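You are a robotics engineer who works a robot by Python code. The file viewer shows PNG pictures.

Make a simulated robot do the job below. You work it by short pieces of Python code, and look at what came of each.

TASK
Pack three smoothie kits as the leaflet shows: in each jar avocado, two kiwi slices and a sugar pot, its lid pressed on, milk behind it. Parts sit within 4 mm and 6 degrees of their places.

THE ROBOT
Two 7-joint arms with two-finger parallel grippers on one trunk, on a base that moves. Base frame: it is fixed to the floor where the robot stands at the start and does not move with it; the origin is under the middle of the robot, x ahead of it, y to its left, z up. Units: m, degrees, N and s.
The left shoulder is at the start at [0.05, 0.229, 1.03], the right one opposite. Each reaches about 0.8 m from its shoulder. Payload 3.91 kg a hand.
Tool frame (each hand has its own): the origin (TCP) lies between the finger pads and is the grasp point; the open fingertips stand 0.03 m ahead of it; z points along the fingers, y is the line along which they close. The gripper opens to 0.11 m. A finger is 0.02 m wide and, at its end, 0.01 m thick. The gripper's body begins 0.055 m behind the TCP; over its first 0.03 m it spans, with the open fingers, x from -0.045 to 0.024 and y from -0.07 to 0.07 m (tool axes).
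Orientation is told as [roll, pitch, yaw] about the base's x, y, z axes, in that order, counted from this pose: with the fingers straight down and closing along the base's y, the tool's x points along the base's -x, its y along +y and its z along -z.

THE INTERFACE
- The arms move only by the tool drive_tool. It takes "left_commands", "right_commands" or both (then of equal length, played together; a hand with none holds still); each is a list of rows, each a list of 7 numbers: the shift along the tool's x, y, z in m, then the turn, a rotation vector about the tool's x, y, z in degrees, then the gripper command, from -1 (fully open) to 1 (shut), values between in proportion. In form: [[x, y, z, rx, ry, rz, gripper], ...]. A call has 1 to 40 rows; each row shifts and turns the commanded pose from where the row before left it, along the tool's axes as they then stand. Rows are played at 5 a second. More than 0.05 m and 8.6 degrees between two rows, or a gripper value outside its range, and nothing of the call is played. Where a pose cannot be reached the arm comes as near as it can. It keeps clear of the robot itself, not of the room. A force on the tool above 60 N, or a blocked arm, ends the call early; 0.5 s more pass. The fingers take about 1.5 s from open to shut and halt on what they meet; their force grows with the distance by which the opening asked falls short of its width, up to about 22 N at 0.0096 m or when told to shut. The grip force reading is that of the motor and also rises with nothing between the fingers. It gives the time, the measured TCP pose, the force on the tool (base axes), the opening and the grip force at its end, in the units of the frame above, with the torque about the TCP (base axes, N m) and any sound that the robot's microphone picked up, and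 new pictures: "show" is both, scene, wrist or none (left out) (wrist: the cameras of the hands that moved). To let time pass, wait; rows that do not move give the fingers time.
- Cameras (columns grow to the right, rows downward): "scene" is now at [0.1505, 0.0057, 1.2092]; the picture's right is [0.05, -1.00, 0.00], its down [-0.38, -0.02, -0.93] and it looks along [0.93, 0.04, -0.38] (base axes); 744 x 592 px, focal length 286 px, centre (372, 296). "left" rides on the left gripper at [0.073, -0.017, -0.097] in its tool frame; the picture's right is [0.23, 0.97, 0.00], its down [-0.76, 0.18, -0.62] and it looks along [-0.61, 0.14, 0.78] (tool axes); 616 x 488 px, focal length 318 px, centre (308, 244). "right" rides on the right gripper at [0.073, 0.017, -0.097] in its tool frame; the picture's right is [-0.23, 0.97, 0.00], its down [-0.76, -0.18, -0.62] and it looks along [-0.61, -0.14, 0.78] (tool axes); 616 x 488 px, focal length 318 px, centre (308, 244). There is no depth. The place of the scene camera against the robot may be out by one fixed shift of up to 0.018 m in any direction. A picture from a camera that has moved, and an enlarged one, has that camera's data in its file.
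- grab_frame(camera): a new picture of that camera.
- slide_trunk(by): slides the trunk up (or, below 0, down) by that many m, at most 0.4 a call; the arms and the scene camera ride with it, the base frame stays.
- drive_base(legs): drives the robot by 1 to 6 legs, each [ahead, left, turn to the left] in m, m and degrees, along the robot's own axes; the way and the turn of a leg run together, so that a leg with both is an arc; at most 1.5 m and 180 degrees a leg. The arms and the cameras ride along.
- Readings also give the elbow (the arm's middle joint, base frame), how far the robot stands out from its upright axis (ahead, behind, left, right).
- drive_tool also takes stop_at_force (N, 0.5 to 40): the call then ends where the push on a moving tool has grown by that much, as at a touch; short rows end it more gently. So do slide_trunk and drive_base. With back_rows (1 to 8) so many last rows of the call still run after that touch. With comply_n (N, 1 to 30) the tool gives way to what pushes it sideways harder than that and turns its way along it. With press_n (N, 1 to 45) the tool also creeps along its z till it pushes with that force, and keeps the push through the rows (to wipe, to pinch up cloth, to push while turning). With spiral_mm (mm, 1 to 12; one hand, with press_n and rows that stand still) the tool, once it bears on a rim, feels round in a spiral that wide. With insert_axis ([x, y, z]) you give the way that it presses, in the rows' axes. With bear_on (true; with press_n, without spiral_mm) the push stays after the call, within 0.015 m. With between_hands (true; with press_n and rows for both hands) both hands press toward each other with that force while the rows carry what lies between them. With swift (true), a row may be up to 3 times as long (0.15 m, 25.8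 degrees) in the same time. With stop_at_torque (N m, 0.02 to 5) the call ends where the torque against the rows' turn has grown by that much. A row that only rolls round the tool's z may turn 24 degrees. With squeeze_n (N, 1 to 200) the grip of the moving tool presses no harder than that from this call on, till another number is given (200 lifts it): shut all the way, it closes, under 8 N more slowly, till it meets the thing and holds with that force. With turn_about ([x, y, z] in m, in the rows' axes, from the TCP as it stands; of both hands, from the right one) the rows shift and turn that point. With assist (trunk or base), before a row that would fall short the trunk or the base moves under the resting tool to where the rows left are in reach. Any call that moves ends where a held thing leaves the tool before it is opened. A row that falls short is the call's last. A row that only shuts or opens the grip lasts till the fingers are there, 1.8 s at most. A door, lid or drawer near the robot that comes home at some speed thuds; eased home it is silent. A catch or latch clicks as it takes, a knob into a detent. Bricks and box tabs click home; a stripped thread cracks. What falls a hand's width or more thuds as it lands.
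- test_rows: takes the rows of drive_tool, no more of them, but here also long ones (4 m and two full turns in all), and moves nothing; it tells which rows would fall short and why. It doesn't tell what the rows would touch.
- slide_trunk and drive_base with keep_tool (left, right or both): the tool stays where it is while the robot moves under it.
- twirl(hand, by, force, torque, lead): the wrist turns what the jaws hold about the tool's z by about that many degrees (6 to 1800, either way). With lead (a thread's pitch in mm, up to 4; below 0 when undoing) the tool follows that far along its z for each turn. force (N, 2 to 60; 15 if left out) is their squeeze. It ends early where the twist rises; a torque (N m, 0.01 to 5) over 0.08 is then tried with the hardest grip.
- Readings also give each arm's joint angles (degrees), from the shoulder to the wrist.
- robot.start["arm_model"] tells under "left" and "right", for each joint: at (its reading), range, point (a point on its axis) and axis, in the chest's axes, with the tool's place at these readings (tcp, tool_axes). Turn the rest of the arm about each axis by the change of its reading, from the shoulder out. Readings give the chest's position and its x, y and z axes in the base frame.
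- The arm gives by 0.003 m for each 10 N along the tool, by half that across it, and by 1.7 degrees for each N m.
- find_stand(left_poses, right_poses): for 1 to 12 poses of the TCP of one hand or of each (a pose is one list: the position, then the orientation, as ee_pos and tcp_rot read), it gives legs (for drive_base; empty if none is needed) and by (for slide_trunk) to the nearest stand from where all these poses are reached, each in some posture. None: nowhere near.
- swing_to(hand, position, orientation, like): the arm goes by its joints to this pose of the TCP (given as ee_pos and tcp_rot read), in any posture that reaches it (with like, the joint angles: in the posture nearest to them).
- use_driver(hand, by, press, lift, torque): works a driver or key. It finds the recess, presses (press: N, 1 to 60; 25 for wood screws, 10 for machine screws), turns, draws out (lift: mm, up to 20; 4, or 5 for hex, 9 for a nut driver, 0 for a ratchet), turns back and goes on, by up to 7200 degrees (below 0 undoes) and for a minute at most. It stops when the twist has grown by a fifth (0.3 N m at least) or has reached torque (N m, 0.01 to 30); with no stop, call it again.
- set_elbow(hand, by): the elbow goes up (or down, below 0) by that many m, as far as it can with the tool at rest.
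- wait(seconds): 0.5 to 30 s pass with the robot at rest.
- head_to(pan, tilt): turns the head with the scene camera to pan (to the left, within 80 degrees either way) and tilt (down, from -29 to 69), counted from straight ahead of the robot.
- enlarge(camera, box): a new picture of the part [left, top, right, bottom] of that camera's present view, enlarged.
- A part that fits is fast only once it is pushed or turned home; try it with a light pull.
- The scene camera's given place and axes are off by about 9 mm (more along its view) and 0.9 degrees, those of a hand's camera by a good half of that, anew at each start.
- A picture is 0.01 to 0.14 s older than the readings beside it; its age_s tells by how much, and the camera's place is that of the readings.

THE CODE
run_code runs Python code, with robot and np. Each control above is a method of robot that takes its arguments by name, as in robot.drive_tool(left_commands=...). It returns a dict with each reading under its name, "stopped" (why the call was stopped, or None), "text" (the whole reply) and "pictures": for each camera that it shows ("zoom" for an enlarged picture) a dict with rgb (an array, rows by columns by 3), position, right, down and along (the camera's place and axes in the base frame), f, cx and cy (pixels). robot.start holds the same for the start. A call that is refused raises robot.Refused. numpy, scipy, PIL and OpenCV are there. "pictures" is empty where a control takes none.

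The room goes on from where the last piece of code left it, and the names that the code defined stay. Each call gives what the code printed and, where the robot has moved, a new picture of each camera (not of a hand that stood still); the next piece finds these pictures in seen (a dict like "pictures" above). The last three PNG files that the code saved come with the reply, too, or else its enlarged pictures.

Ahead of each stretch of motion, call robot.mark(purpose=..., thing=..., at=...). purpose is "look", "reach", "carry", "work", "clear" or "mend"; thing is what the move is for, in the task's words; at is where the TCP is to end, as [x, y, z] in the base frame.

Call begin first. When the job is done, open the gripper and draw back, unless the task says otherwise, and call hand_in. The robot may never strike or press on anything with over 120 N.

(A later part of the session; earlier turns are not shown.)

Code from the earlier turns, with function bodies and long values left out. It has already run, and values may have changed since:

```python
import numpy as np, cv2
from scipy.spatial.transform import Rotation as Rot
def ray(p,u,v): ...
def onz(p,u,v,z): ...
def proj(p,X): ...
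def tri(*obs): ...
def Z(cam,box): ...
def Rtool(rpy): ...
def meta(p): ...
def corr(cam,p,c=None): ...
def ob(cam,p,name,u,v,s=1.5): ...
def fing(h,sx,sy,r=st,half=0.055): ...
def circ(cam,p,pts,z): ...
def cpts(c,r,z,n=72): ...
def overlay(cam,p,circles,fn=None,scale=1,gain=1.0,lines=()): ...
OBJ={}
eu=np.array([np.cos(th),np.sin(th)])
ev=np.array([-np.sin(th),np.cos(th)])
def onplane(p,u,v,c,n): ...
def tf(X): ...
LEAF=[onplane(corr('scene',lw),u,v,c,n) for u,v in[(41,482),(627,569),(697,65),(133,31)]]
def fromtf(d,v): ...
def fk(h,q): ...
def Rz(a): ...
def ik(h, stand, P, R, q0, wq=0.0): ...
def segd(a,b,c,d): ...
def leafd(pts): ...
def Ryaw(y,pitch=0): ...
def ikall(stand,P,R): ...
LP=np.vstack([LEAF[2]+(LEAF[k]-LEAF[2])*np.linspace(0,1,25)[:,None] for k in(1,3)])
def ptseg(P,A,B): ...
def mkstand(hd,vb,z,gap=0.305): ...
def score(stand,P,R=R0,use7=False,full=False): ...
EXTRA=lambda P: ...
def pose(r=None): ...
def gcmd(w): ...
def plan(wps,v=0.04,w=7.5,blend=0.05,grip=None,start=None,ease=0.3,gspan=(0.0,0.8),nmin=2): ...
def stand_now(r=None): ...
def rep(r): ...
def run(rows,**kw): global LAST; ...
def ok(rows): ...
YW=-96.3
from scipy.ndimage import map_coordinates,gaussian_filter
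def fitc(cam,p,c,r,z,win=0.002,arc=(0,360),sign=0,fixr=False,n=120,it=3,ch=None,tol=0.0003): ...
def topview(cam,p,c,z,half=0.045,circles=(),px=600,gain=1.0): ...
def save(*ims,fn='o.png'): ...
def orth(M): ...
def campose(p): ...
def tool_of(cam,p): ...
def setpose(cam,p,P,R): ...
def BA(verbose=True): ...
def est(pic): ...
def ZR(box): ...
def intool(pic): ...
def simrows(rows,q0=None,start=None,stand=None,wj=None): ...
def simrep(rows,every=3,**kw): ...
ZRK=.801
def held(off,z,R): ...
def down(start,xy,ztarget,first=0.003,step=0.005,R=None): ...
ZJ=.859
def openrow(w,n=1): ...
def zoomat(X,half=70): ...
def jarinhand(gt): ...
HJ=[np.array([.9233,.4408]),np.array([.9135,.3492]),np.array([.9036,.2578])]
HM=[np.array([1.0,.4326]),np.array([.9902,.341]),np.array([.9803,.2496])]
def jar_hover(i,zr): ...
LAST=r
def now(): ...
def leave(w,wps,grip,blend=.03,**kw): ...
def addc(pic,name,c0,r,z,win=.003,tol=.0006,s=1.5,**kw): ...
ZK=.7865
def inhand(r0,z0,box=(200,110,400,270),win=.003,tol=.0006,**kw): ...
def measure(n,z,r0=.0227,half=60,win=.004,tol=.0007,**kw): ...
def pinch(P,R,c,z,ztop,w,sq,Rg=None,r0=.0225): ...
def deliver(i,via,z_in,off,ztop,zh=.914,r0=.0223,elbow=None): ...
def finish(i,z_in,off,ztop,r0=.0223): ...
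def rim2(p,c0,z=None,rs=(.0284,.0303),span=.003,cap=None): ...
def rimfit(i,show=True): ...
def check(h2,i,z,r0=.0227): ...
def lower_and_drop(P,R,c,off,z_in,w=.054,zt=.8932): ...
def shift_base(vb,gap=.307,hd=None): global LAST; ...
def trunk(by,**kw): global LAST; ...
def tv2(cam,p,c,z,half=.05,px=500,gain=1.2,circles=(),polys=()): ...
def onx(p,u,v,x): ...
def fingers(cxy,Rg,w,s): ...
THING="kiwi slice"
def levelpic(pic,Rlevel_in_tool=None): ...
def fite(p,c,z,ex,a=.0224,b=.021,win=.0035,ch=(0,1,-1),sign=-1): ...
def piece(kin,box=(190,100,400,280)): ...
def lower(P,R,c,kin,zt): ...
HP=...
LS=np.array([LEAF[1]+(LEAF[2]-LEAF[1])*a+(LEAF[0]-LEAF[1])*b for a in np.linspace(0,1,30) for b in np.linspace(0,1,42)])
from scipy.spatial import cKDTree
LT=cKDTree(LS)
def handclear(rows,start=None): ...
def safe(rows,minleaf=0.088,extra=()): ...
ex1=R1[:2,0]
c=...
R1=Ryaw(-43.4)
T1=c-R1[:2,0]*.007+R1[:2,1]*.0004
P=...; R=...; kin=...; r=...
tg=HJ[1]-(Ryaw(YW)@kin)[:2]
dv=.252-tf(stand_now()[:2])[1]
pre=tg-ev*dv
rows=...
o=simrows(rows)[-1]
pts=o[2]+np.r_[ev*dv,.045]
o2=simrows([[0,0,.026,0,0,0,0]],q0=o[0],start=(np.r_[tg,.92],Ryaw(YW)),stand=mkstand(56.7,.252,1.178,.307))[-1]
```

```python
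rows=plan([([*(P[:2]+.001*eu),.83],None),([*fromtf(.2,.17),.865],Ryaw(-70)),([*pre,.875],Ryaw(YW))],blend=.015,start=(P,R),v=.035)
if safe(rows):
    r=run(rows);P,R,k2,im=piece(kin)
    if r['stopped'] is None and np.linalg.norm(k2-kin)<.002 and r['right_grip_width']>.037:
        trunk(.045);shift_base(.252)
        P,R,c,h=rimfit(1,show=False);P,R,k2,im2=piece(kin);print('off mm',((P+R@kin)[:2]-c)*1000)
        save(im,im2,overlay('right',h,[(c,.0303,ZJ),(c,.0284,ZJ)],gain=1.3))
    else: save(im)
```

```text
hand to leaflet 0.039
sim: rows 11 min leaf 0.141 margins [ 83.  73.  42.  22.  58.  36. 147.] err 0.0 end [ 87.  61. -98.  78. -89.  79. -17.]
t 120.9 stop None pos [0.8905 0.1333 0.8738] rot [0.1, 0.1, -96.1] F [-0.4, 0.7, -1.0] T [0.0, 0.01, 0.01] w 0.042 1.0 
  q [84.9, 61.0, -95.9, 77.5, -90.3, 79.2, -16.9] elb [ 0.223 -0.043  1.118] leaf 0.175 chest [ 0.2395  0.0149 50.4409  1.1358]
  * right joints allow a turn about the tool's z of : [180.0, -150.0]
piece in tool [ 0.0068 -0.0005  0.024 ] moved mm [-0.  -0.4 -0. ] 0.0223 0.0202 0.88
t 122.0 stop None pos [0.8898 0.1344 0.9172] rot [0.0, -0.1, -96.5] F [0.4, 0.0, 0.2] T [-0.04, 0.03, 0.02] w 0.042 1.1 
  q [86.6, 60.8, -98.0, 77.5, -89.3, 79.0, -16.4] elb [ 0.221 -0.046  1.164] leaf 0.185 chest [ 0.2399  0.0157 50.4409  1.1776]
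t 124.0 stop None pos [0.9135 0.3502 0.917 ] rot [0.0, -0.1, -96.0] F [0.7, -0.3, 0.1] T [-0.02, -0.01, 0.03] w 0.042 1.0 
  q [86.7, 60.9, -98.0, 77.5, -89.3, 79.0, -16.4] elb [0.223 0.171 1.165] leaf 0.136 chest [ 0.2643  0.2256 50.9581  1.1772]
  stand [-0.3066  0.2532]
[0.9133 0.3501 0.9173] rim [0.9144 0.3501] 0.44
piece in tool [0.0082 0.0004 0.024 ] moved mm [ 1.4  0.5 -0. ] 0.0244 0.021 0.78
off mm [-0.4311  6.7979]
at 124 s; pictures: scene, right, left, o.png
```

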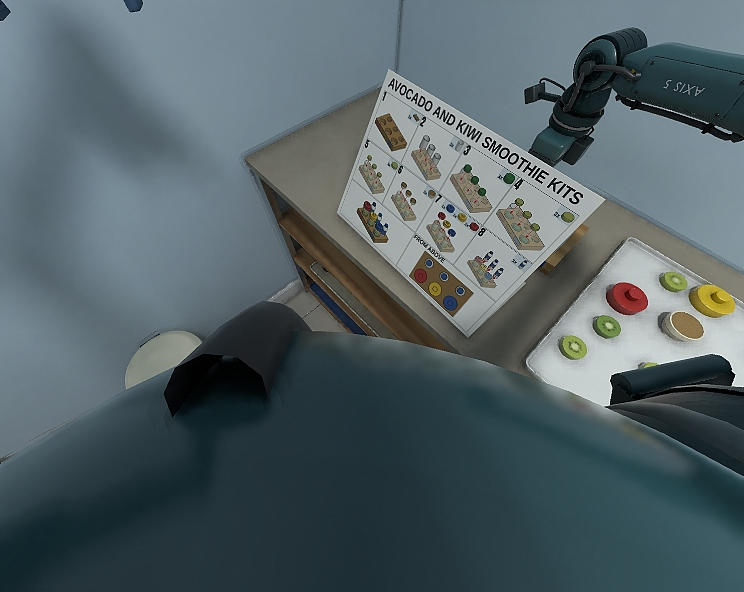

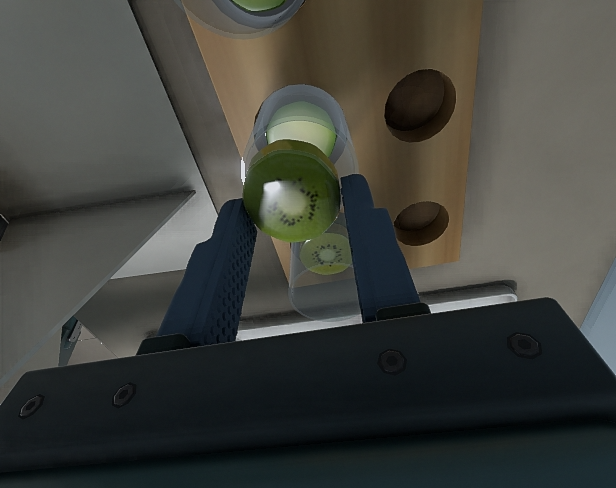

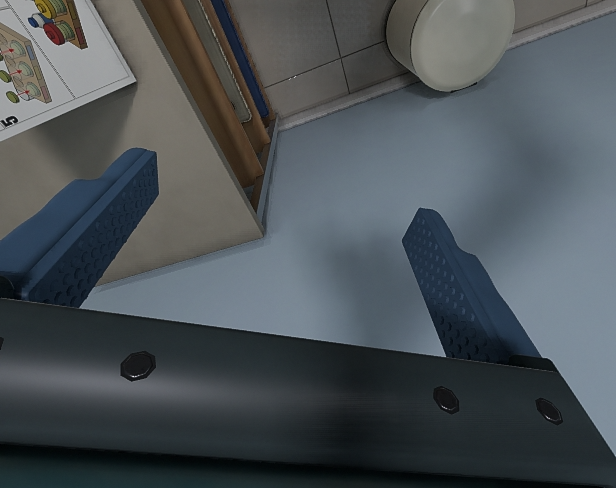

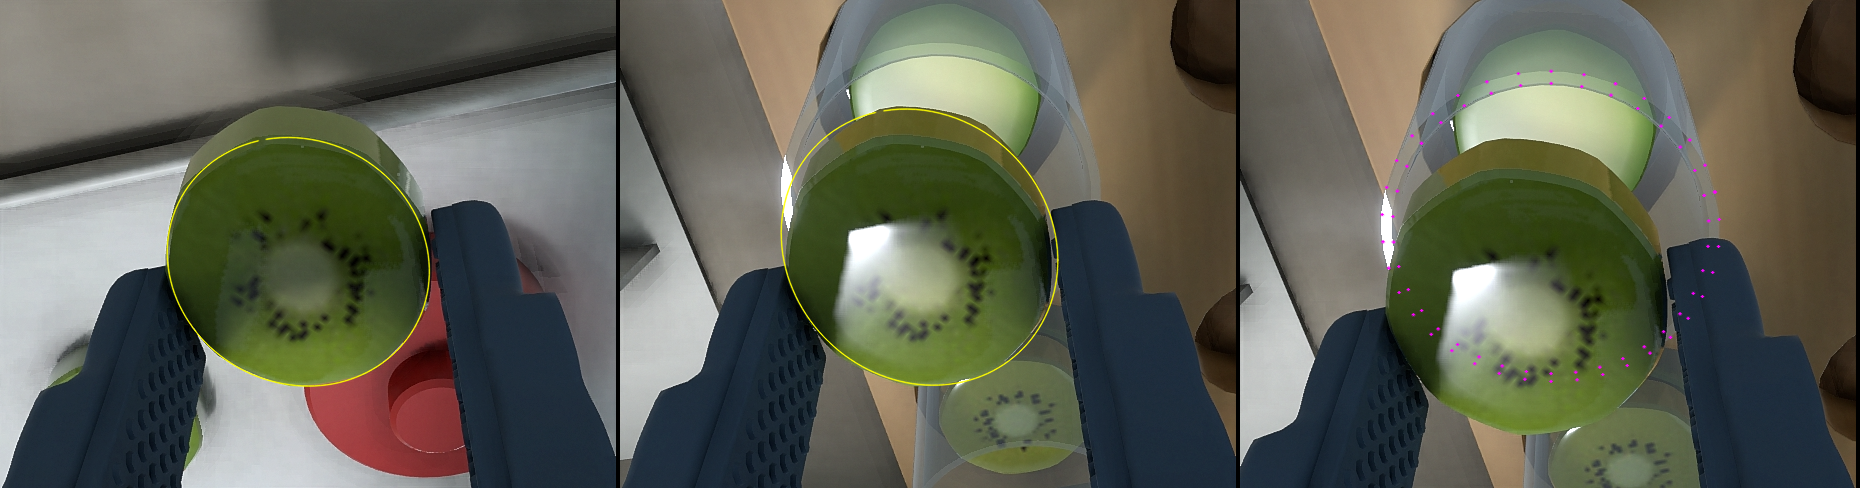

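```python
def drop(i,P,R,c,kin,ztop,zt=.8935):
    e,z,im=lower(P,R,c,kin,zt)
    if np.linalg.norm(e)<.0018 and z<.8975:
        run(openrow(.053)*2);h2=ZR([220,80,390,240]);save(im,np.clip(h2['rgb']*1.3,0,255).astype(np.uint8),check(h2,i,ztop,r0=.0223));return True
    save(im);print('NOT RELEASED');return False
kin=np.array([.0068,-.0003,.024])
drop(1,P,R,c,kin,.8175)
```

```text
t 126.1 stop None pos [0.9137 0.3433 0.8946] rot [0.0, -0.1, -96.0] F [-0.6, 0.0, -0.2] T [0.01, -0.01, 0.01] w 0.042 1.8 
  q [84.0, 61.2, -98.5, 77.0, -89.9, 76.0, -17.0] elb [0.227 0.169 1.159] leaf 0.128 chest [ 0.2644  0.2257 50.9501  1.1772]
  * right joints allow a turn about the tool's z of : [190.0, -150.0]
rim (array([0.914 , 0.3491]), 0.0303, np.float64(0.45)) off mm [0.4 1.1] z 0.894616435389486
t 126.8 stop None pos [0.9137 0.3432 0.8945] rot [0.0, -0.1, -96.0] F [-0.5, -0.8, -0.9] T [0.01, 0.01, -0.03] w 0.0528 0.1 
  q [84.0, 61.2, -98.5, 77.0, -89.9, 76.0, -17.0] elb [0.224 0.169 1.158] leaf 0.127 chest [ 0.2644  0.2258 50.9501  1.1772]
  * left_mean force : [-0.29, 0.09, 0.04]
  * right_mean force : [-0.14, 0.13, 0.03]
  * right joints allow a turn about the tool's z of : [190.0, -150.0]
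z 0.8155 piece-jar mm [-0.1 -1.3] piece-hole [ 0.2 -1.7] 0.0224 0.93
z 0.8175 piece-jar mm [ 0.2 -0.5] piece-hole [ 0.5 -0.9] 0.0221 0.93
z 0.8195 piece-jar mm [0.6 0.2] piece-hole [ 0.9 -0.1] 0.0218 0.93
at 127 s; pictures: scene, right, o.png
```

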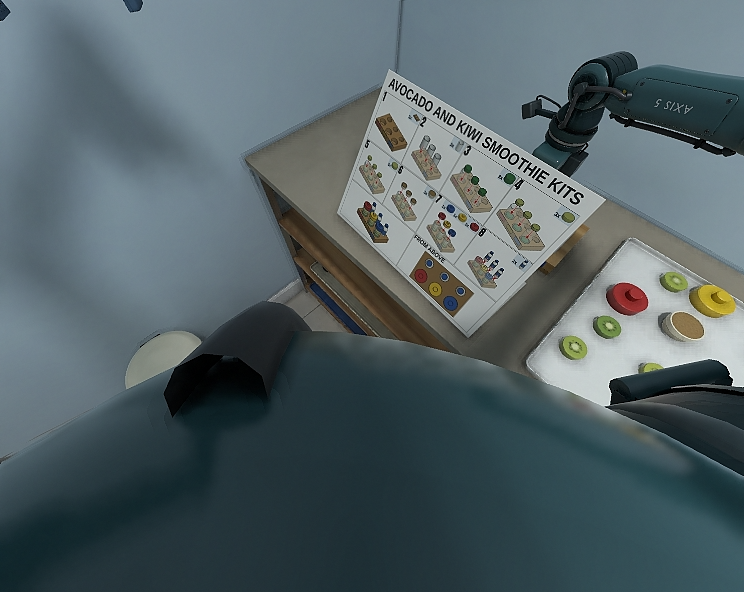

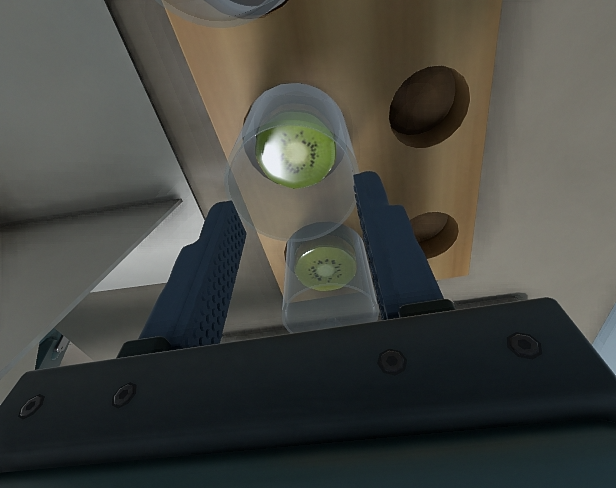

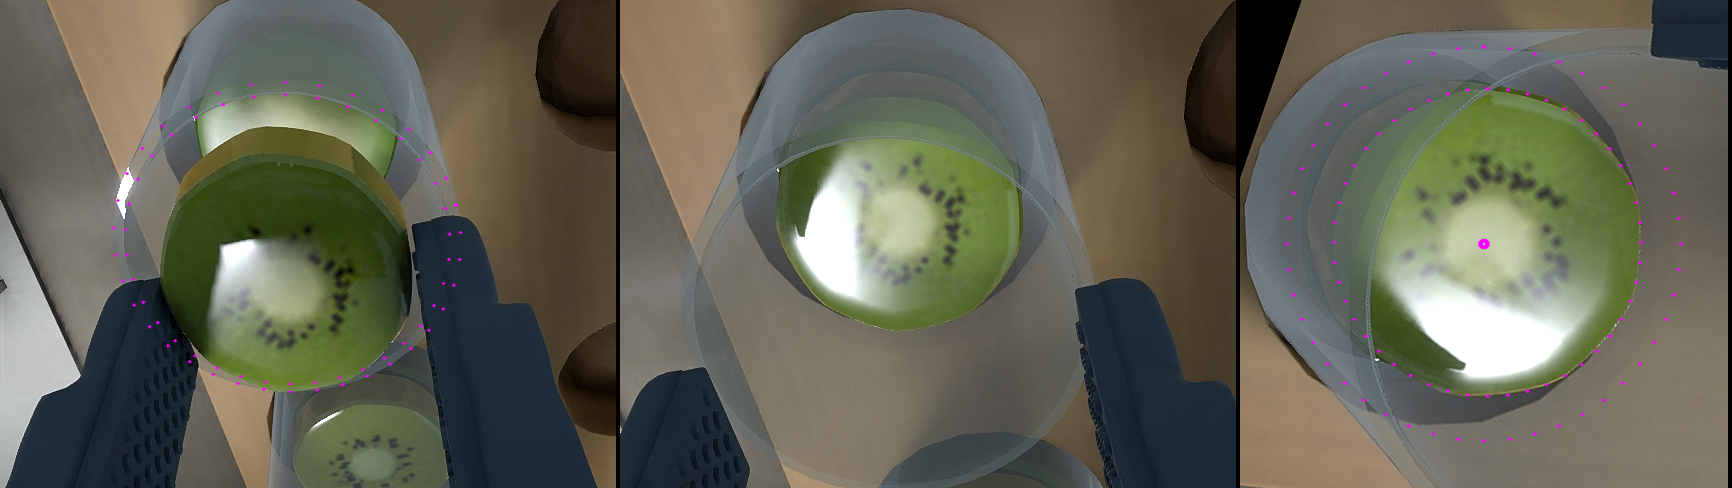

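```python
def fetch_kiwi(n,via,w=.056):
    robot.mark(purpose="reach",thing=THING,at=[*OBJ[n][:2],.81])
    P,R=now()
    rows=plan([([P[0],P[1]-.004,.916],Ryaw(YW))]+via+[([*OBJ[n][:2],.84],None)],blend=.035,start=(P,R),grip=gcmd(w) if abs(w-LAST['right_grip_width'])>.0035 else None)
    if not safe(rows,extra=[[0,0,.015,0,0,0,0]]*2): print('NOT RUN');return
    r=run(rows)
    if r['stopped']: return
    return grip_kiwi(n)
def grip_kiwi(n):
    j=zoomat(OBJ[n],65);P,R=est(j)
    c,a,b,f,L=fite(j,OBJ[n],ZK,R[:,0],b=.0224,win=.003);im=overlay('right',j,[],lines=[L]);print(n,c,round(a,4),round(b,4),f,'vs model',((c-OBJ[n][:2])*1000).round(1))
    if f<.7 or np.linalg.norm(c-OBJ[n][:2])>.003 or max(a,b)>.0233: save(im);print('CHECK');return
    tgt=c+Ryaw(YW)[:2,1]*.0004
    r=run(plan([([*tgt,.826],Ryaw(YW)),([*tgt,.8095],None)],v=.012,blend=.005,start=(P,R))+[[0,0,0,0,0,0,1.0]],squeeze_n=2.5)
    P,R=now();kin=R.T@(np.r_[c,ZK]-P);P,R,k2,im2=piece(kin);save(im,im2,fn='o2.png')
    return k2
def carry_kiwi(i,kin,via,ztop):
    tg=HJ[i]-(Ryaw(YW)@kin)[:2];robot.mark(purpose="carry",thing=THING,at=[*tg,.894]);P,R=now()
    rows=plan(via(P)+[([*tg,.921],Ryaw(YW)),([*tg,.91],None)],blend=.035,start=(P,R))
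    if not safe(rows,extra=[[0,0,.017,0,0,0,0]]): print('NOT RUN');return
    a=ZR([250,150,340,235])['rgb'];r=run(rows);b=ZR([250,150,340,235])['rgb'];save(a,b,fn='o3.png')
    if r['stopped'] or r['right_grip_width']<.037: return
    g=lambda x:gaussian_filter(x[130:360,170:430].astype(np.float32)[...,1],2)-gaussian_filter(x[130:360,170:430].astype(np.float32)[...,1],10)
    sh,resp=cv2.phaseCorrelate(g(a),g(b));print('slip px',np.round(sh,1),round(resp,2))
    P,R,c,h=rimfit(i)
    if np.linalg.norm(c-HJ[i])>.0018 or np.hypot(*sh)>8: print('CHECK');return
    return drop(i,P,R,c,kin,ztop)
kin=fetch_kiwi('k5',[([.93,.2,.916],None),([OBJ['k5'][0]-.012,OBJ['k5'][1]+.035,.885],None)],w=.053)
```

```text
hand to leaflet 0.067
sim: rows 14 min leaf 0.131 margins [84. 57. 37. 46. 74. 36. 98.] err 0.0001 end [  69.   81. -110.   48.  -62.   59.  -74.]
t 129.6 stop None pos [1.0066 0.0027 0.8381] rot [-0.1, 0.0, -95.9] F [-0.3, 0.0, 0.7] T [0.0, -0.01, 0.01] w 0.0528 0.2 
  q [69.4, 85.2, -102.5, 52.3, -69.7, 63.3, -70.7] elb [0.194 0.04  1.159] leaf 0.286 chest [ 0.2644  0.2258 50.9501  1.1772]
  * right joints allow a turn about the tool's z of : [240.0, -100.0]
k5 [1.0064 0.0027] 0.0223 0.022 0.98 vs model [-0.3 -0.3]
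t 132.1 stop None pos [1.0073 0.0019 0.8089] rot [0.0, 0.1, -96.6] F [0.1, 0.4, 0.4] T [0.03, 0.0, 0.0] w 0.0438 2.4 
  q [64.2, 81.4, -103.8, 47.4, -63.8, 59.4, -73.4] elb [0.199 0.056 1.144] leaf 0.272 chest [ 0.2643  0.2258 50.9501  1.1772]
  * right joints allow a turn about the tool's z of : [240.0, -100.0]
piece in tool [0.0019 0.0002 0.0226] moved mm [1.2 1.3 0. ] 0.0222 0.0213 0.92
at 132 s; pictures: scene, right, o2.png
```

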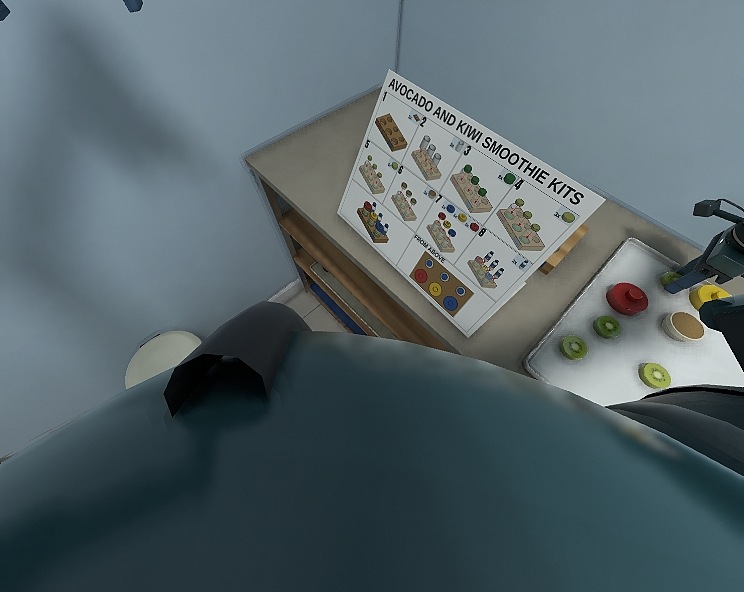

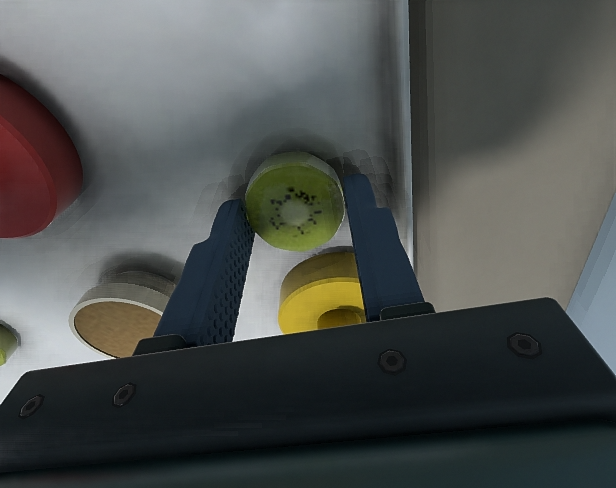

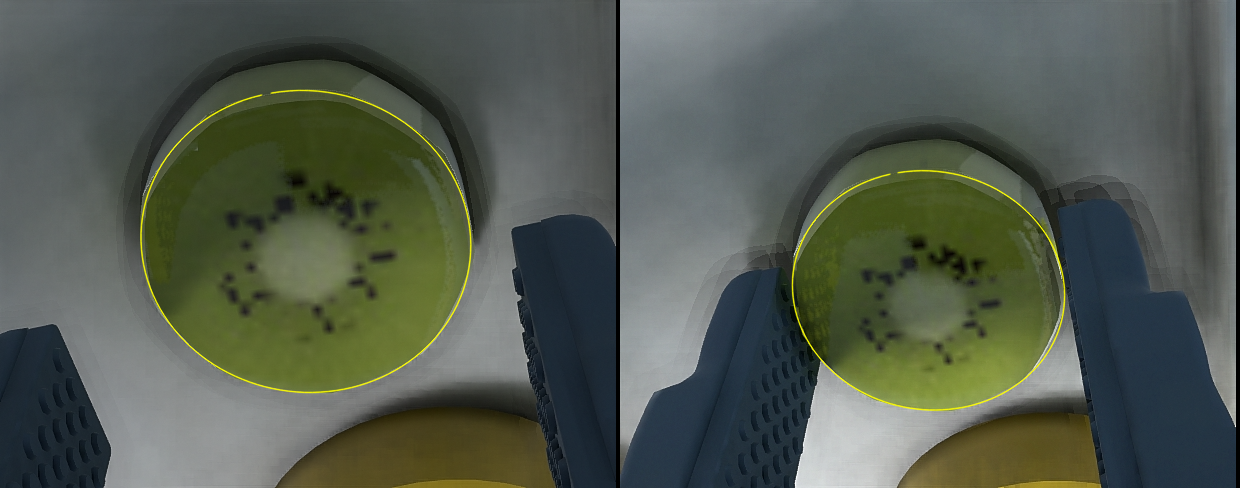

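```python
kin=np.array([.0016,-.0002,.0226])
print(carry_kiwi(0,kin,lambda P:[([P[0]-.003,P[1]+.006,.86],Ryaw(YW)),([.955,.15,.921],None)],.8175))
```

```text
hand to leaflet 0.055
sim: rows 16 min leaf 0.103 margins [ 86.  57.  44.  47.  73.  33. 100.] err 0.0001 end [ 81.  42. -92.  55. -91.  79. -20.]
t 135.5 stop None pos [0.9236 0.4393 0.9113] rot [0.2, 0.0, -96.4] F [-0.2, -0.2, -0.1] T [0.0, -0.03, 0.0] w 0.0415 1.3 
  q [80.9, 43.0, -88.6, 56.2, -93.0, 82.3, -19.3] elb [0.207 0.263 1.141] leaf 0.108 chest [ 0.2641  0.2244 50.9501  1.1807]
  * right joints allow a turn about the tool's z of : [190.0, -150.0]
slip px [10.4  0.7] -0.02
[0.9236 0.4393 0.9114] rim [0.9233 0.4408] 0.47
CHECK
None
at 135 s; pictures: scene, right, o3.png, o.png
```

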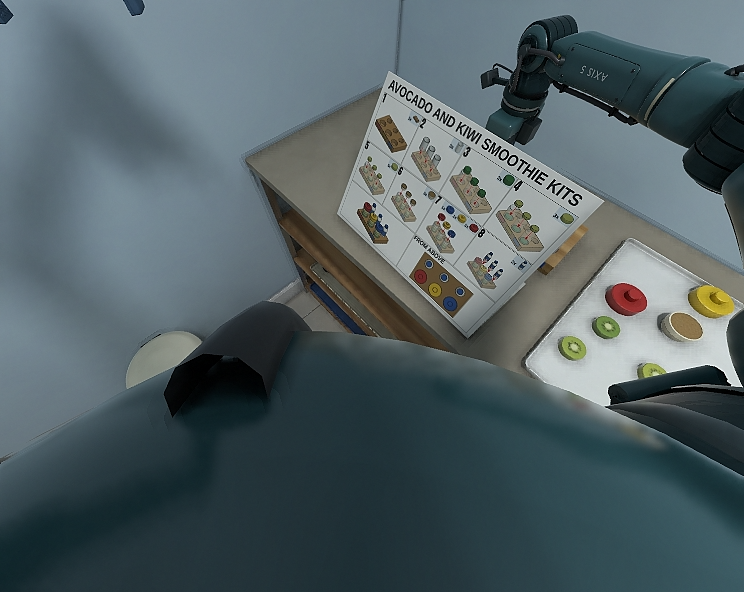

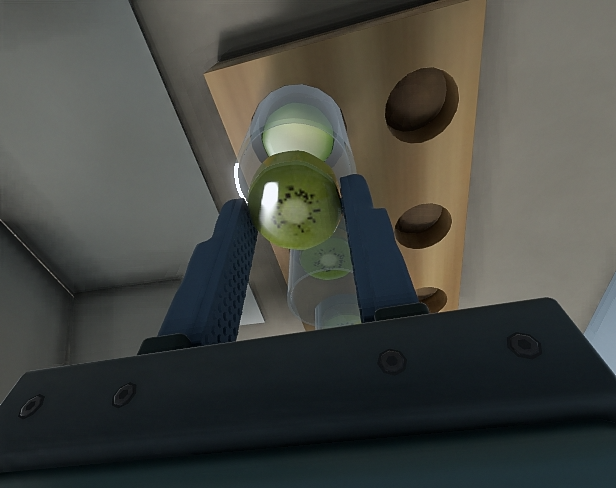

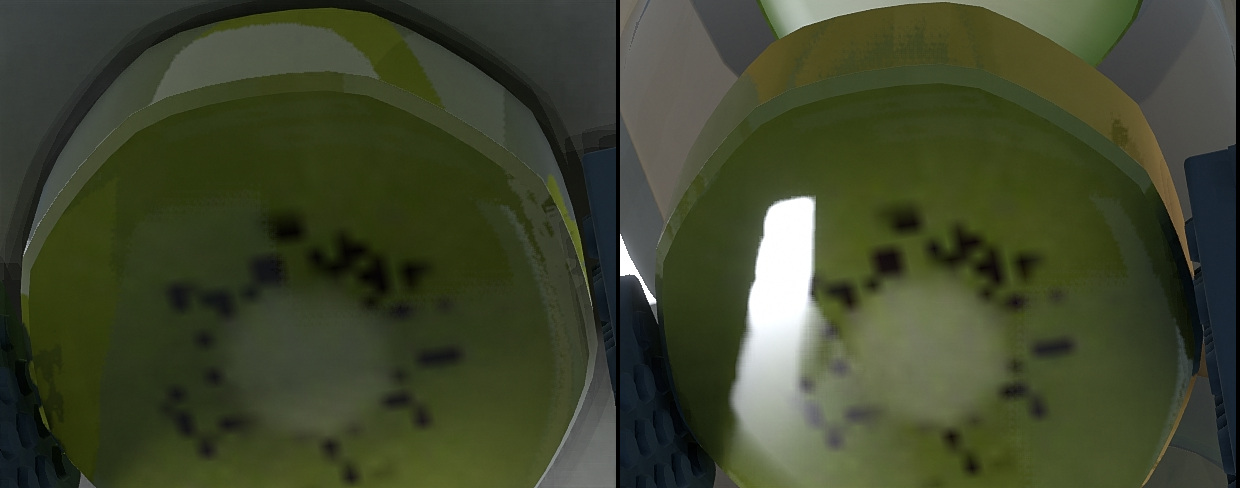

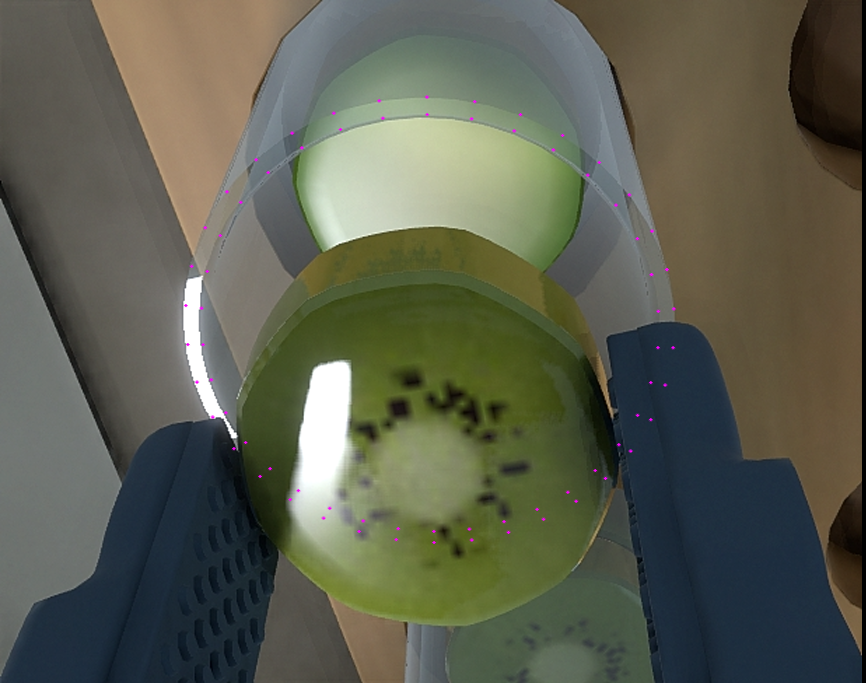

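```python
P,R,c,h=rimfit(0,show=False);kin=np.array([.0022,-.0003,.0226])
print(drop(0,P,R,c,kin,.8175))
```

```text
[0.9236 0.4393 0.9114] rim [0.9233 0.4409] 0.46
t 136.6 stop None pos [0.9226 0.438  0.8921] rot [0.1, -0.1, -96.4] F [0.7, 0.3, 0.0] T [0.01, 0.06, -0.01] w 0.0415 1.3 
  q [79.0, 42.6, -88.8, 55.7, -93.3, 80.3, -19.4] elb [0.206 0.264 1.136] leaf 0.101 chest [ 0.2641  0.2244 50.9501  1.1807]
  * right joints allow a turn about the tool's z of : [190.0, -150.0]
rim (array([0.924 , 0.4407]), 0.0303, np.float64(0.5)) off mm [-1.5 -0.3] z 0.8924007128021386
t 137.4 stop None pos [0.9226 0.4381 0.8922] rot [0.1, -0.1, -96.4] F [0.3, -0.6, -0.7] T [0.03, 0.0, 0.01] w 0.0533 0.0 
  q [79.0, 42.6, -88.8, 55.7, -93.3, 80.3, -19.4] elb [0.206 0.264 1.136] leaf 0.101 chest [ 0.2641  0.2245 50.9501  1.1807]
  * left_mean force : [0.2, 0.08, -0.12]
  * right_mean force : [0.36, 0.39, -0.03]
  * right joints allow a turn about the tool's z of : [190.0, -150.0]
z 0.8155 piece-jar mm [-2.  -3.2] piece-hole [-2.7 -3.5] 0.0223 0.92
z 0.8175 piece-jar mm [-1.7 -2.3] piece-hole [-2.4 -2.7] 0.022 0.92
z 0.8195 piece-jar mm [-1.3 -1.5] piece-hole [-2.  -1.8] 0.0218 0.92
True
at 137 s; pictures: scene, right, o.png
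```

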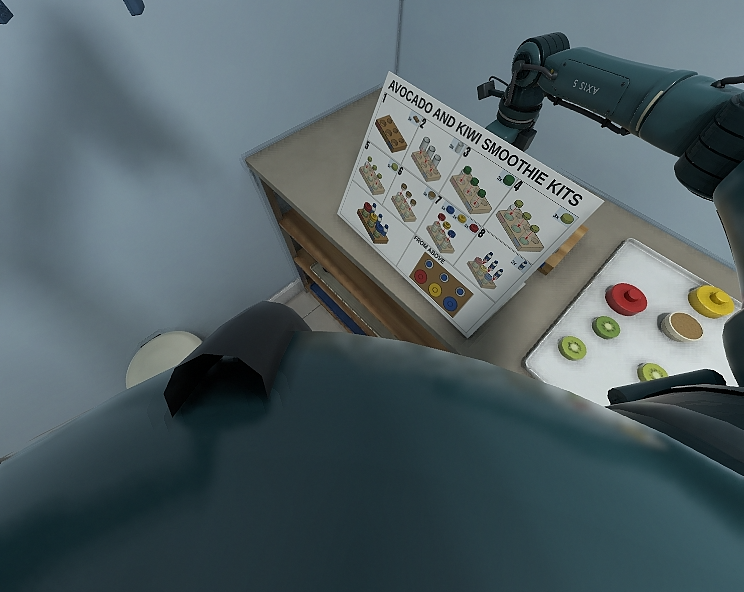

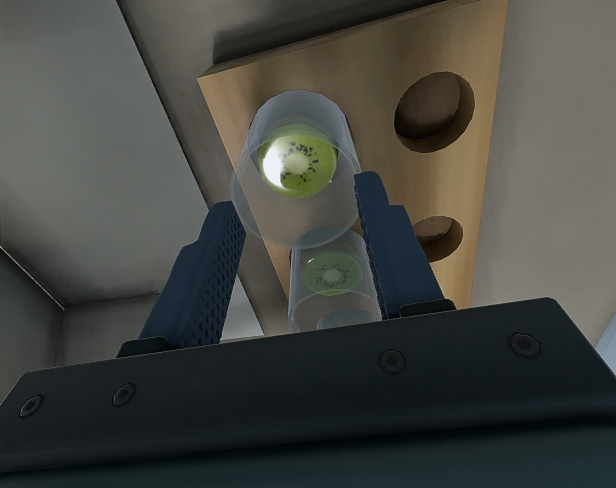

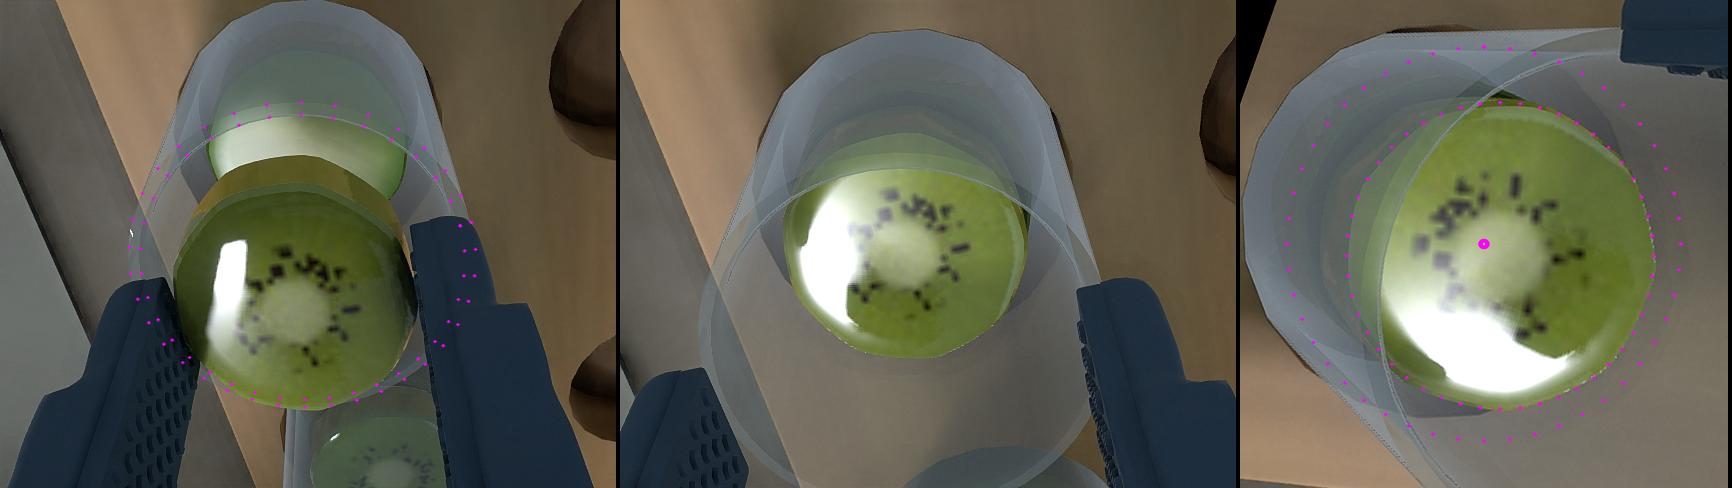

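```python
mon1=ZR([245,115,350,205]);tue_far=ZR([285,235,385,315])
save(np.clip(mon1['rgb']*1.2,0,255).astype(np.uint8),np.clip(tue_far['rgb']*1.6,0,255).astype(np.uint8))
import glob;print(sorted(glob.glob('*'))[-12:])
print(meta(mon1),meta(tue_far))
```

```text
['f.png', 'now.json', 'o.png', 'o2.png', 'o3.png', 'pics', 'printed.txt']
{'position': array([0.9473, 0.5093, 0.9882]), 'right': array([ 0.9429, -0.333 ,  0.0019]), 'down': array([-0.2611, -0.7358,  0.6248]), 'along': array([-0.2066, -0.5896, -0.7808]), 'f': 1727.0, 'cx': 364.9, 'cy': 699.5, 'age_s': 0.088} {'position': array([0.9473, 0.5093, 0.9882]), 'right': array([ 0.9429, -0.333 ,  0.0019]), 'down': array([-0.2611, -0.7358,  0.6248]), 'along': array([-0.2066, -0.5896, -0.7808]), 'f': 1942.9, 'cx': 143.3, 'cy': 54.9, 'age_s': 0.088}
at 137 s; pictures: o.png
```

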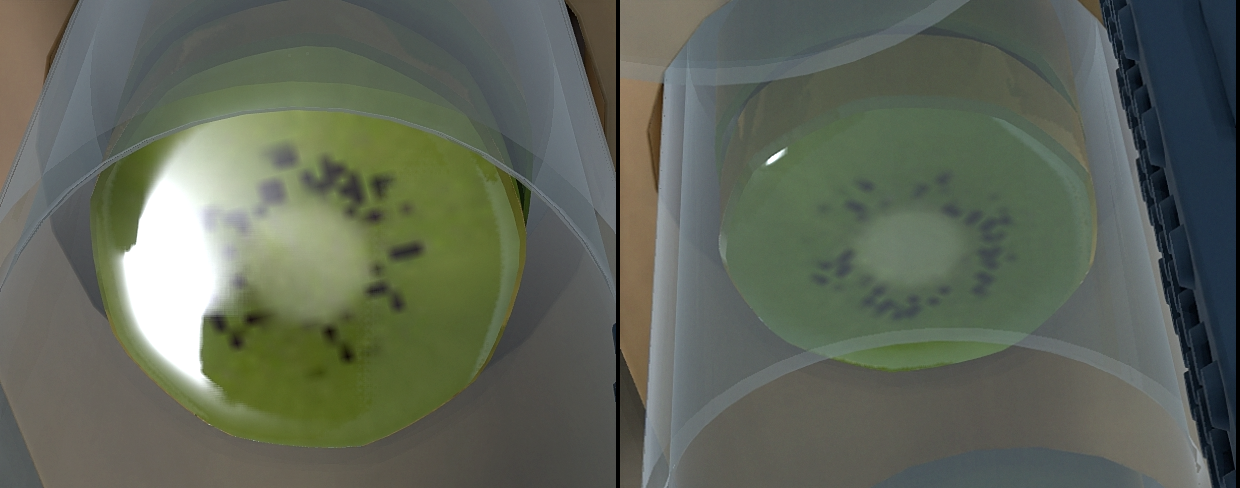

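```python
big=ZR([215,70,480,330])
hM=fitc('right',big,HJ[0],.031,ZRK,win=.002,tol=.0004);mM=fitc('right',big,HM[0],.022,ZRK,win=.003,tol=.0004,ch=[1,0,0],sign=1);mT=fitc('right',big,HM[1],.022,ZRK,win=.003,tol=.0004,ch=[1,0,0],sign=1)
tj=rim2(big,HJ[1],span=.002);mj=rim2(big,HJ[0],span=.002)
print('holes',hM,mM,mT,'\njars',mj,tj)
for z in(.8155,.8175,.8195,.8215):
    X=onz(corr('right',tue_far),292,248,z);Y=onz(corr('right',mon1),307,261,z)
    print(z,'TUE far: core-jar',((X[:2]-tj[0])*1000).round(1),'| above view',(np.array([-.1,-1.3])+(z-.8155)/.004*np.array([.7,1.5])).round(1),'| MON core-jar',((Y[:2]-mj[0])*1000).round(1),'core-hole',((Y[:2]-hM[0])*1000).round(1))
save(overlay('right',big,[(hM[0],hM[1],ZRK),(mj[0],.0303,ZJ),(tj[0],.0303,ZJ),(mM[0],mM[1],ZRK)],scale=2,gain=1.4))
```

```text
holes (array([0.9242, 0.441 ]), np.float64(0.03089703609996427), np.float64(0.68)) (array([1.0009, 0.4328]), np.float64(0.021908042707249952), np.float64(0.93)) (array([0.9908, 0.3414]), np.float64(0.021989661264853817), np.float64(0.79)) 
jars (array([0.9235, 0.4405]), 0.0303, np.float64(0.6)) (array([0.9146, 0.348 ]), 0.0303, np.float64(0.35))
0.8155 TUE far: core-jar [-0.1 -2.3] | above view [-0.1 -1.3] | MON core-jar [-2.1 -2.7] core-hole [-2.7 -3.3]
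0.8175 TUE far: core-jar [ 0.4 -0.4] | above view [ 0.3 -0.5] | MON core-jar [-1.7 -1.9] core-hole [-2.4 -2.4]
0.8195 TUE far: core-jar [0.8 1.5] | above view [0.6 0.2] | MON core-jar [-1.3 -1. ] core-hole [-2.  -1.6]
0.8215 TUE far: core-jar [1.3 3.5] | above view [1. 1.] | MON core-jar [-1.  -0.2] core-hole [-1.6 -0.7]
at 137 s; pictures: o.png
```

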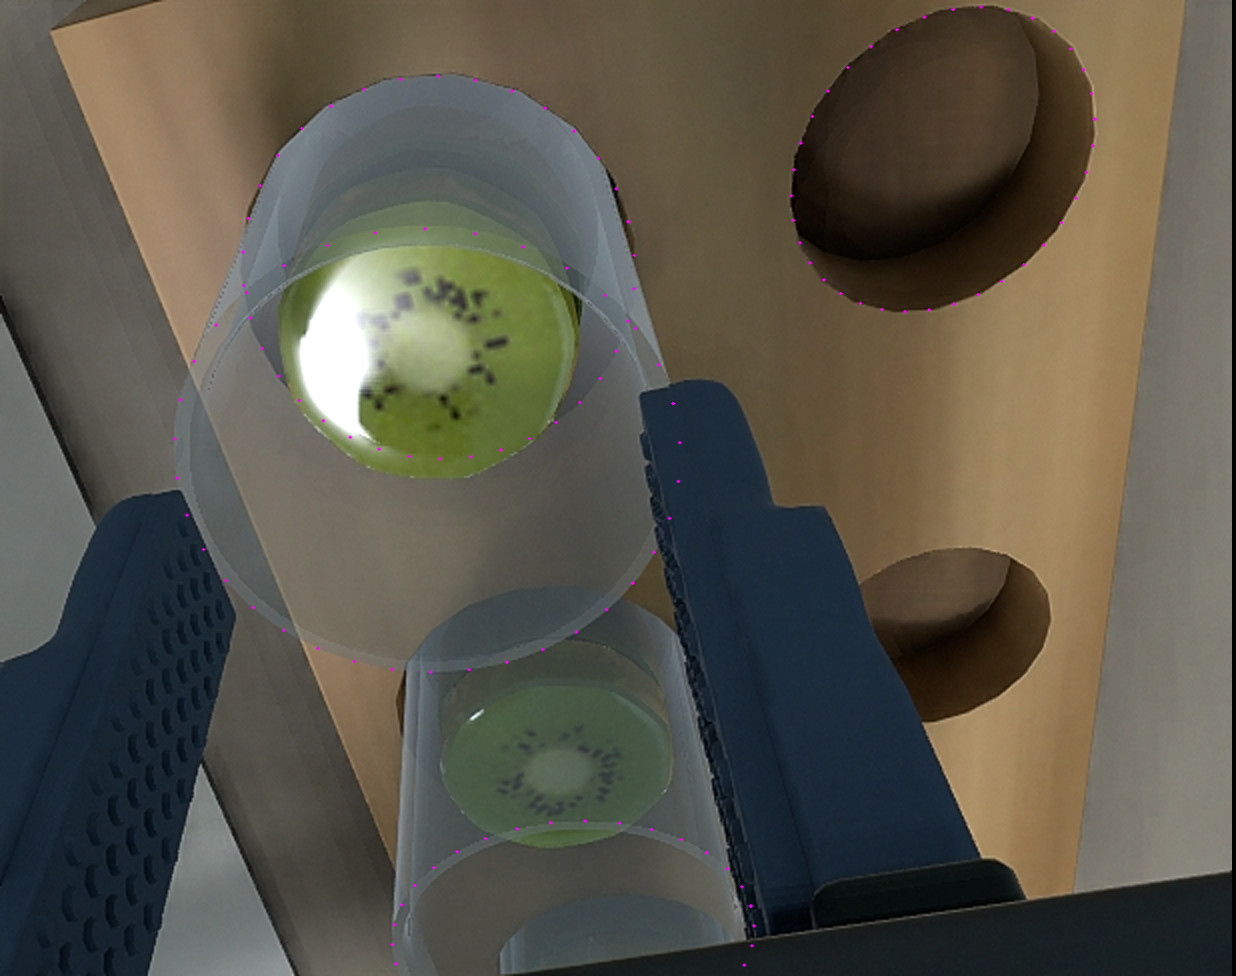

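```python
j=ZR([190,100,400,280]);q=corr('right',setpose('right',meta(j),np.zeros(3),np.eye(3)))
print('k5 core',onz(q,308,303,.0226),'ellipse .0019')
print('k1 core',onz(q,298,277,.024),'ellipse .0068')
print('k6 core',onz(q,300,266,.0258),'ellipse .0067')
def core(p,X):
    """centre of a kiwi's pale core near X, on X's plane"""
    half=.0095;px=96;q=corr('right',p);s=np.linspace(-half,half,px);c=np.array(X[:2],float)
    for _ in range(2):
        G=np.stack(np.broadcast_arrays(c[0]+s[:,None],c[1]+s[None,:],X[2]),-1);uv=proj(q,G)-.5
        T=gaussian_filter(cv2.remap(p['rgb'].astype(np.float32),uv[...,0].astype(np.float32),uv[...,1].astype(np.float32),cv2.INTER_LINEAR)[...,2],1.5)
        gx,gy=np.gradient(T);t=np.linspace(0,2*np.pi,72,endpoint=False);D=np.c_[np.cos(t),np.sin(t)];best=None
        for a in np.arange(-.0025,.0026,.0002):
            for b in np.arange(-.0025,.0026,.0002):
                ij=((np.array([a,b])+.0062*D)+half)/(2*half)*(px-1);g=-(map_coordinates(gx,ij.T,order=1)*D[:,0]+map_coordinates(gy,ij.T,order=1)*D[:,1])
                v=np.sqrt(np.maximum(np.minimum(g,np.roll(g,36)),0)).mean()
                if best is None or v>best[0]: best=(v,a,b)
        c=c+best[1:]
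    return c
c_=core(mon1,[.922,.439,.8185]);print(c_,proj(corr('right',mon1),[*c_,.8185]))
```

```text
k5 core [0.0019 0.0001 0.0226] ellipse .0019
k1 core [ 0.0061 -0.0005  0.024 ] ellipse .0068
k6 core [ 0.0069 -0.0001  0.0258] ellipse .0067
[0.922  0.4386] [308.2363 264.6288]
at 137 s; pictures: 343_zoom.png
```

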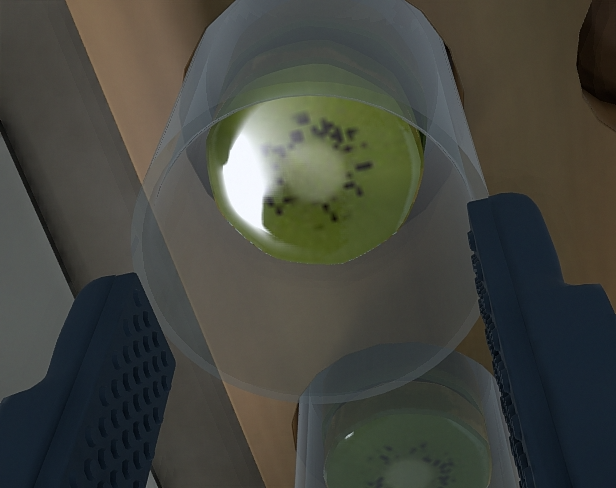

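```python
robot.mark(purpose="reach",thing=THING,at=[*OBJ['k3'][:2],.81])
P,R=now()
r=run(plan([([P[0],P[1]-.003,.918],Ryaw(YW)),([*(P[:2]-.036*ev),.92],None)],blend=.015,v=.03,start=(P,R)))
mon2=zoomat([*HJ[0],.8185],62);big2=ZR([200,0,480,222])
c2_=core(mon2,[.922,.4386,.8185]);uv=proj(corr('right',mon2),[*c2_,.8185])
h_=fitc('right',big2,HJ[0],.031,ZRK,win=.002,tol=.0004);m_=fitc('right',big2,HM[0],.022,ZRK,win=.003,tol=.0004,ch=[1,0,0],sign=1);j_=rim2(big2,HJ[0],z=.86,span=.002)
e_=fite(mon2,c2_,.8185,R[:,0],b=.022,win=.002)
print('core',c2_,'outline',e_[:4],'hole',h_,'milk hole',m_,'jar',j_)
print('core-hole',(c2_-h_[0])*1000,'core-jar',(c2_-j_[0])*1000,'outline-hole',(e_[0]-h_[0])*1000)
save(overlay('right',mon2,[(h_[0],h_[1],ZRK),(c2_,.0062,.8185)],lines=[e_[4]],gain=1.3,scale=1.4),topview('right',mon2,h_[0],.8185,half=.035,circles=[(h_[0],.0005),(h_[0],.004)],gain=1.3,px=680))
```

```text
t 138.7 stop None pos [0.9197 0.4026 0.9214] rot [0.2, 0.0, -96.2] F [0.0, -0.1, -1.0] T [-0.02, -0.03, -0.03] w 0.0533 0.0 
  q [83.1, 51.0, -91.3, 66.5, -91.5, 82.1, -17.0] elb [0.221 0.225 1.154] leaf 0.127 chest [ 0.2637  0.2255 50.9545  1.1771]
  * right joints allow a turn about the tool's z of : [190.0, -150.0]
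core [0.9212 0.4384] outline (array([0.9218, 0.4391]), np.float64(0.02303340553140672), np.float64(0.022708952409640253), np.float64(0.98)) hole (array([0.9236, 0.4407]), np.float64(0.03105066020334571), np.float64(0.79)) milk hole (array([1.0007, 0.4325]), np.float64(0.021976329390799725), np.float64(0.75)) jar (array([0.9233, 0.4411]), 0.0303, np.float64(0.75))
core-hole [-2.3616 -2.2829] core-jar [-2.05 -2.65] outline-hole [-1.7626 -1.556 ]
at 139 s; pictures: scene, right, o.png
```

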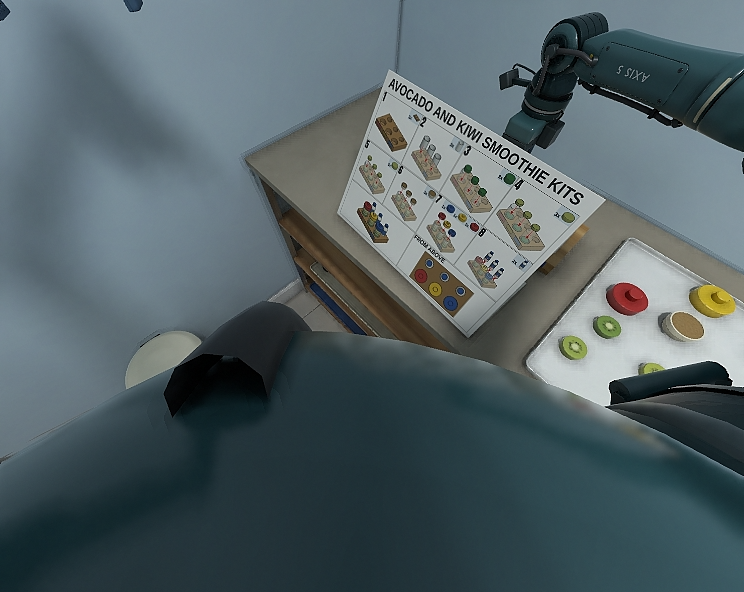

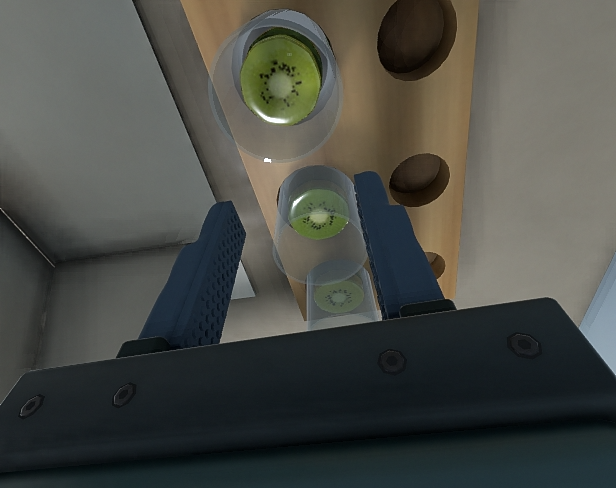

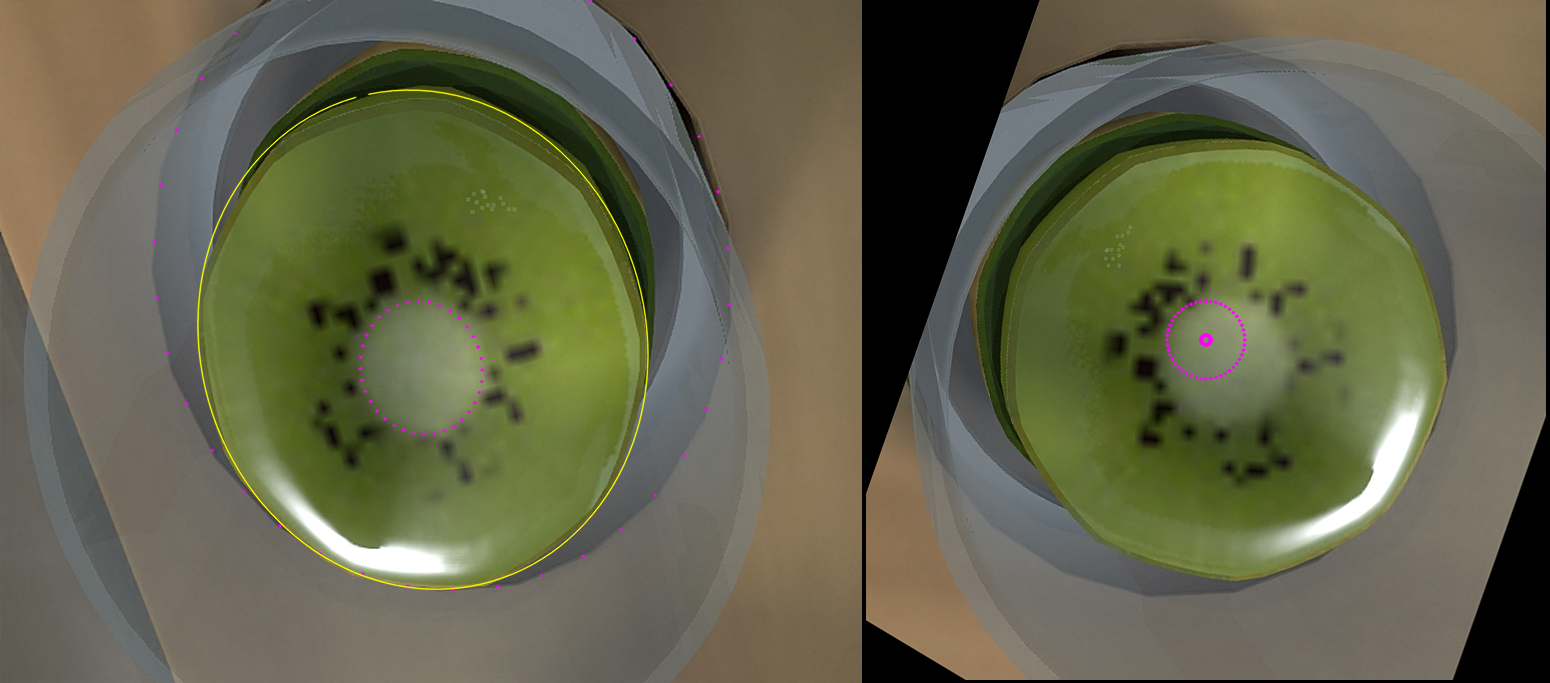

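```python
robot.mark(purpose="mend",thing=THING,at=[.9214,.4385,.852])
r=robot.set_elbow(hand="right",by=0.05);LAST=r;rep(r)
P,R=now()
rows=plan([([.9216,.4386,.917],Ryaw(YW)),([.9216,.4386,.858],None)],blend=.012,v=.02,start=(P,R),grip=gcmd(.003),gspan=(0,.4))
if safe(rows,extra=[[0,0,.008,0,0,0,0]]):
    print([(round(x[2],4),round(x[6],2)) for x in rows])
```

```text
t 139.8 stop None pos [0.9198 0.4024 0.9216] rot [0.2, 0.0, -96.4] F [-0.6, 0.4, -0.9] T [-0.03, 0.02, 0.05] w 0.0533 0.1 
  q [97.2, 48.7, -116.8, 66.5, -76.7, 72.5, -18.0] elb [0.217 0.233 1.198] leaf 0.146 chest [ 0.2637  0.2255 50.9501  1.1775]
hand to leaflet 0.054
sim: rows 8 min leaf 0.096 margins [ 73.  62.  30.  50.  88.  42. 150.] err 0.0001 end [  87.   39. -116.   52.  -74.   67.  -22.]
[(0.0006, 0.36), (0.0017, 0.69), (0.0069, 0.95), (0.0179, 0.95), (0.0182, 0.95), (0.0136, 0.95), (0.0045, 0.95)]
at 140 s; pictures: scene
```

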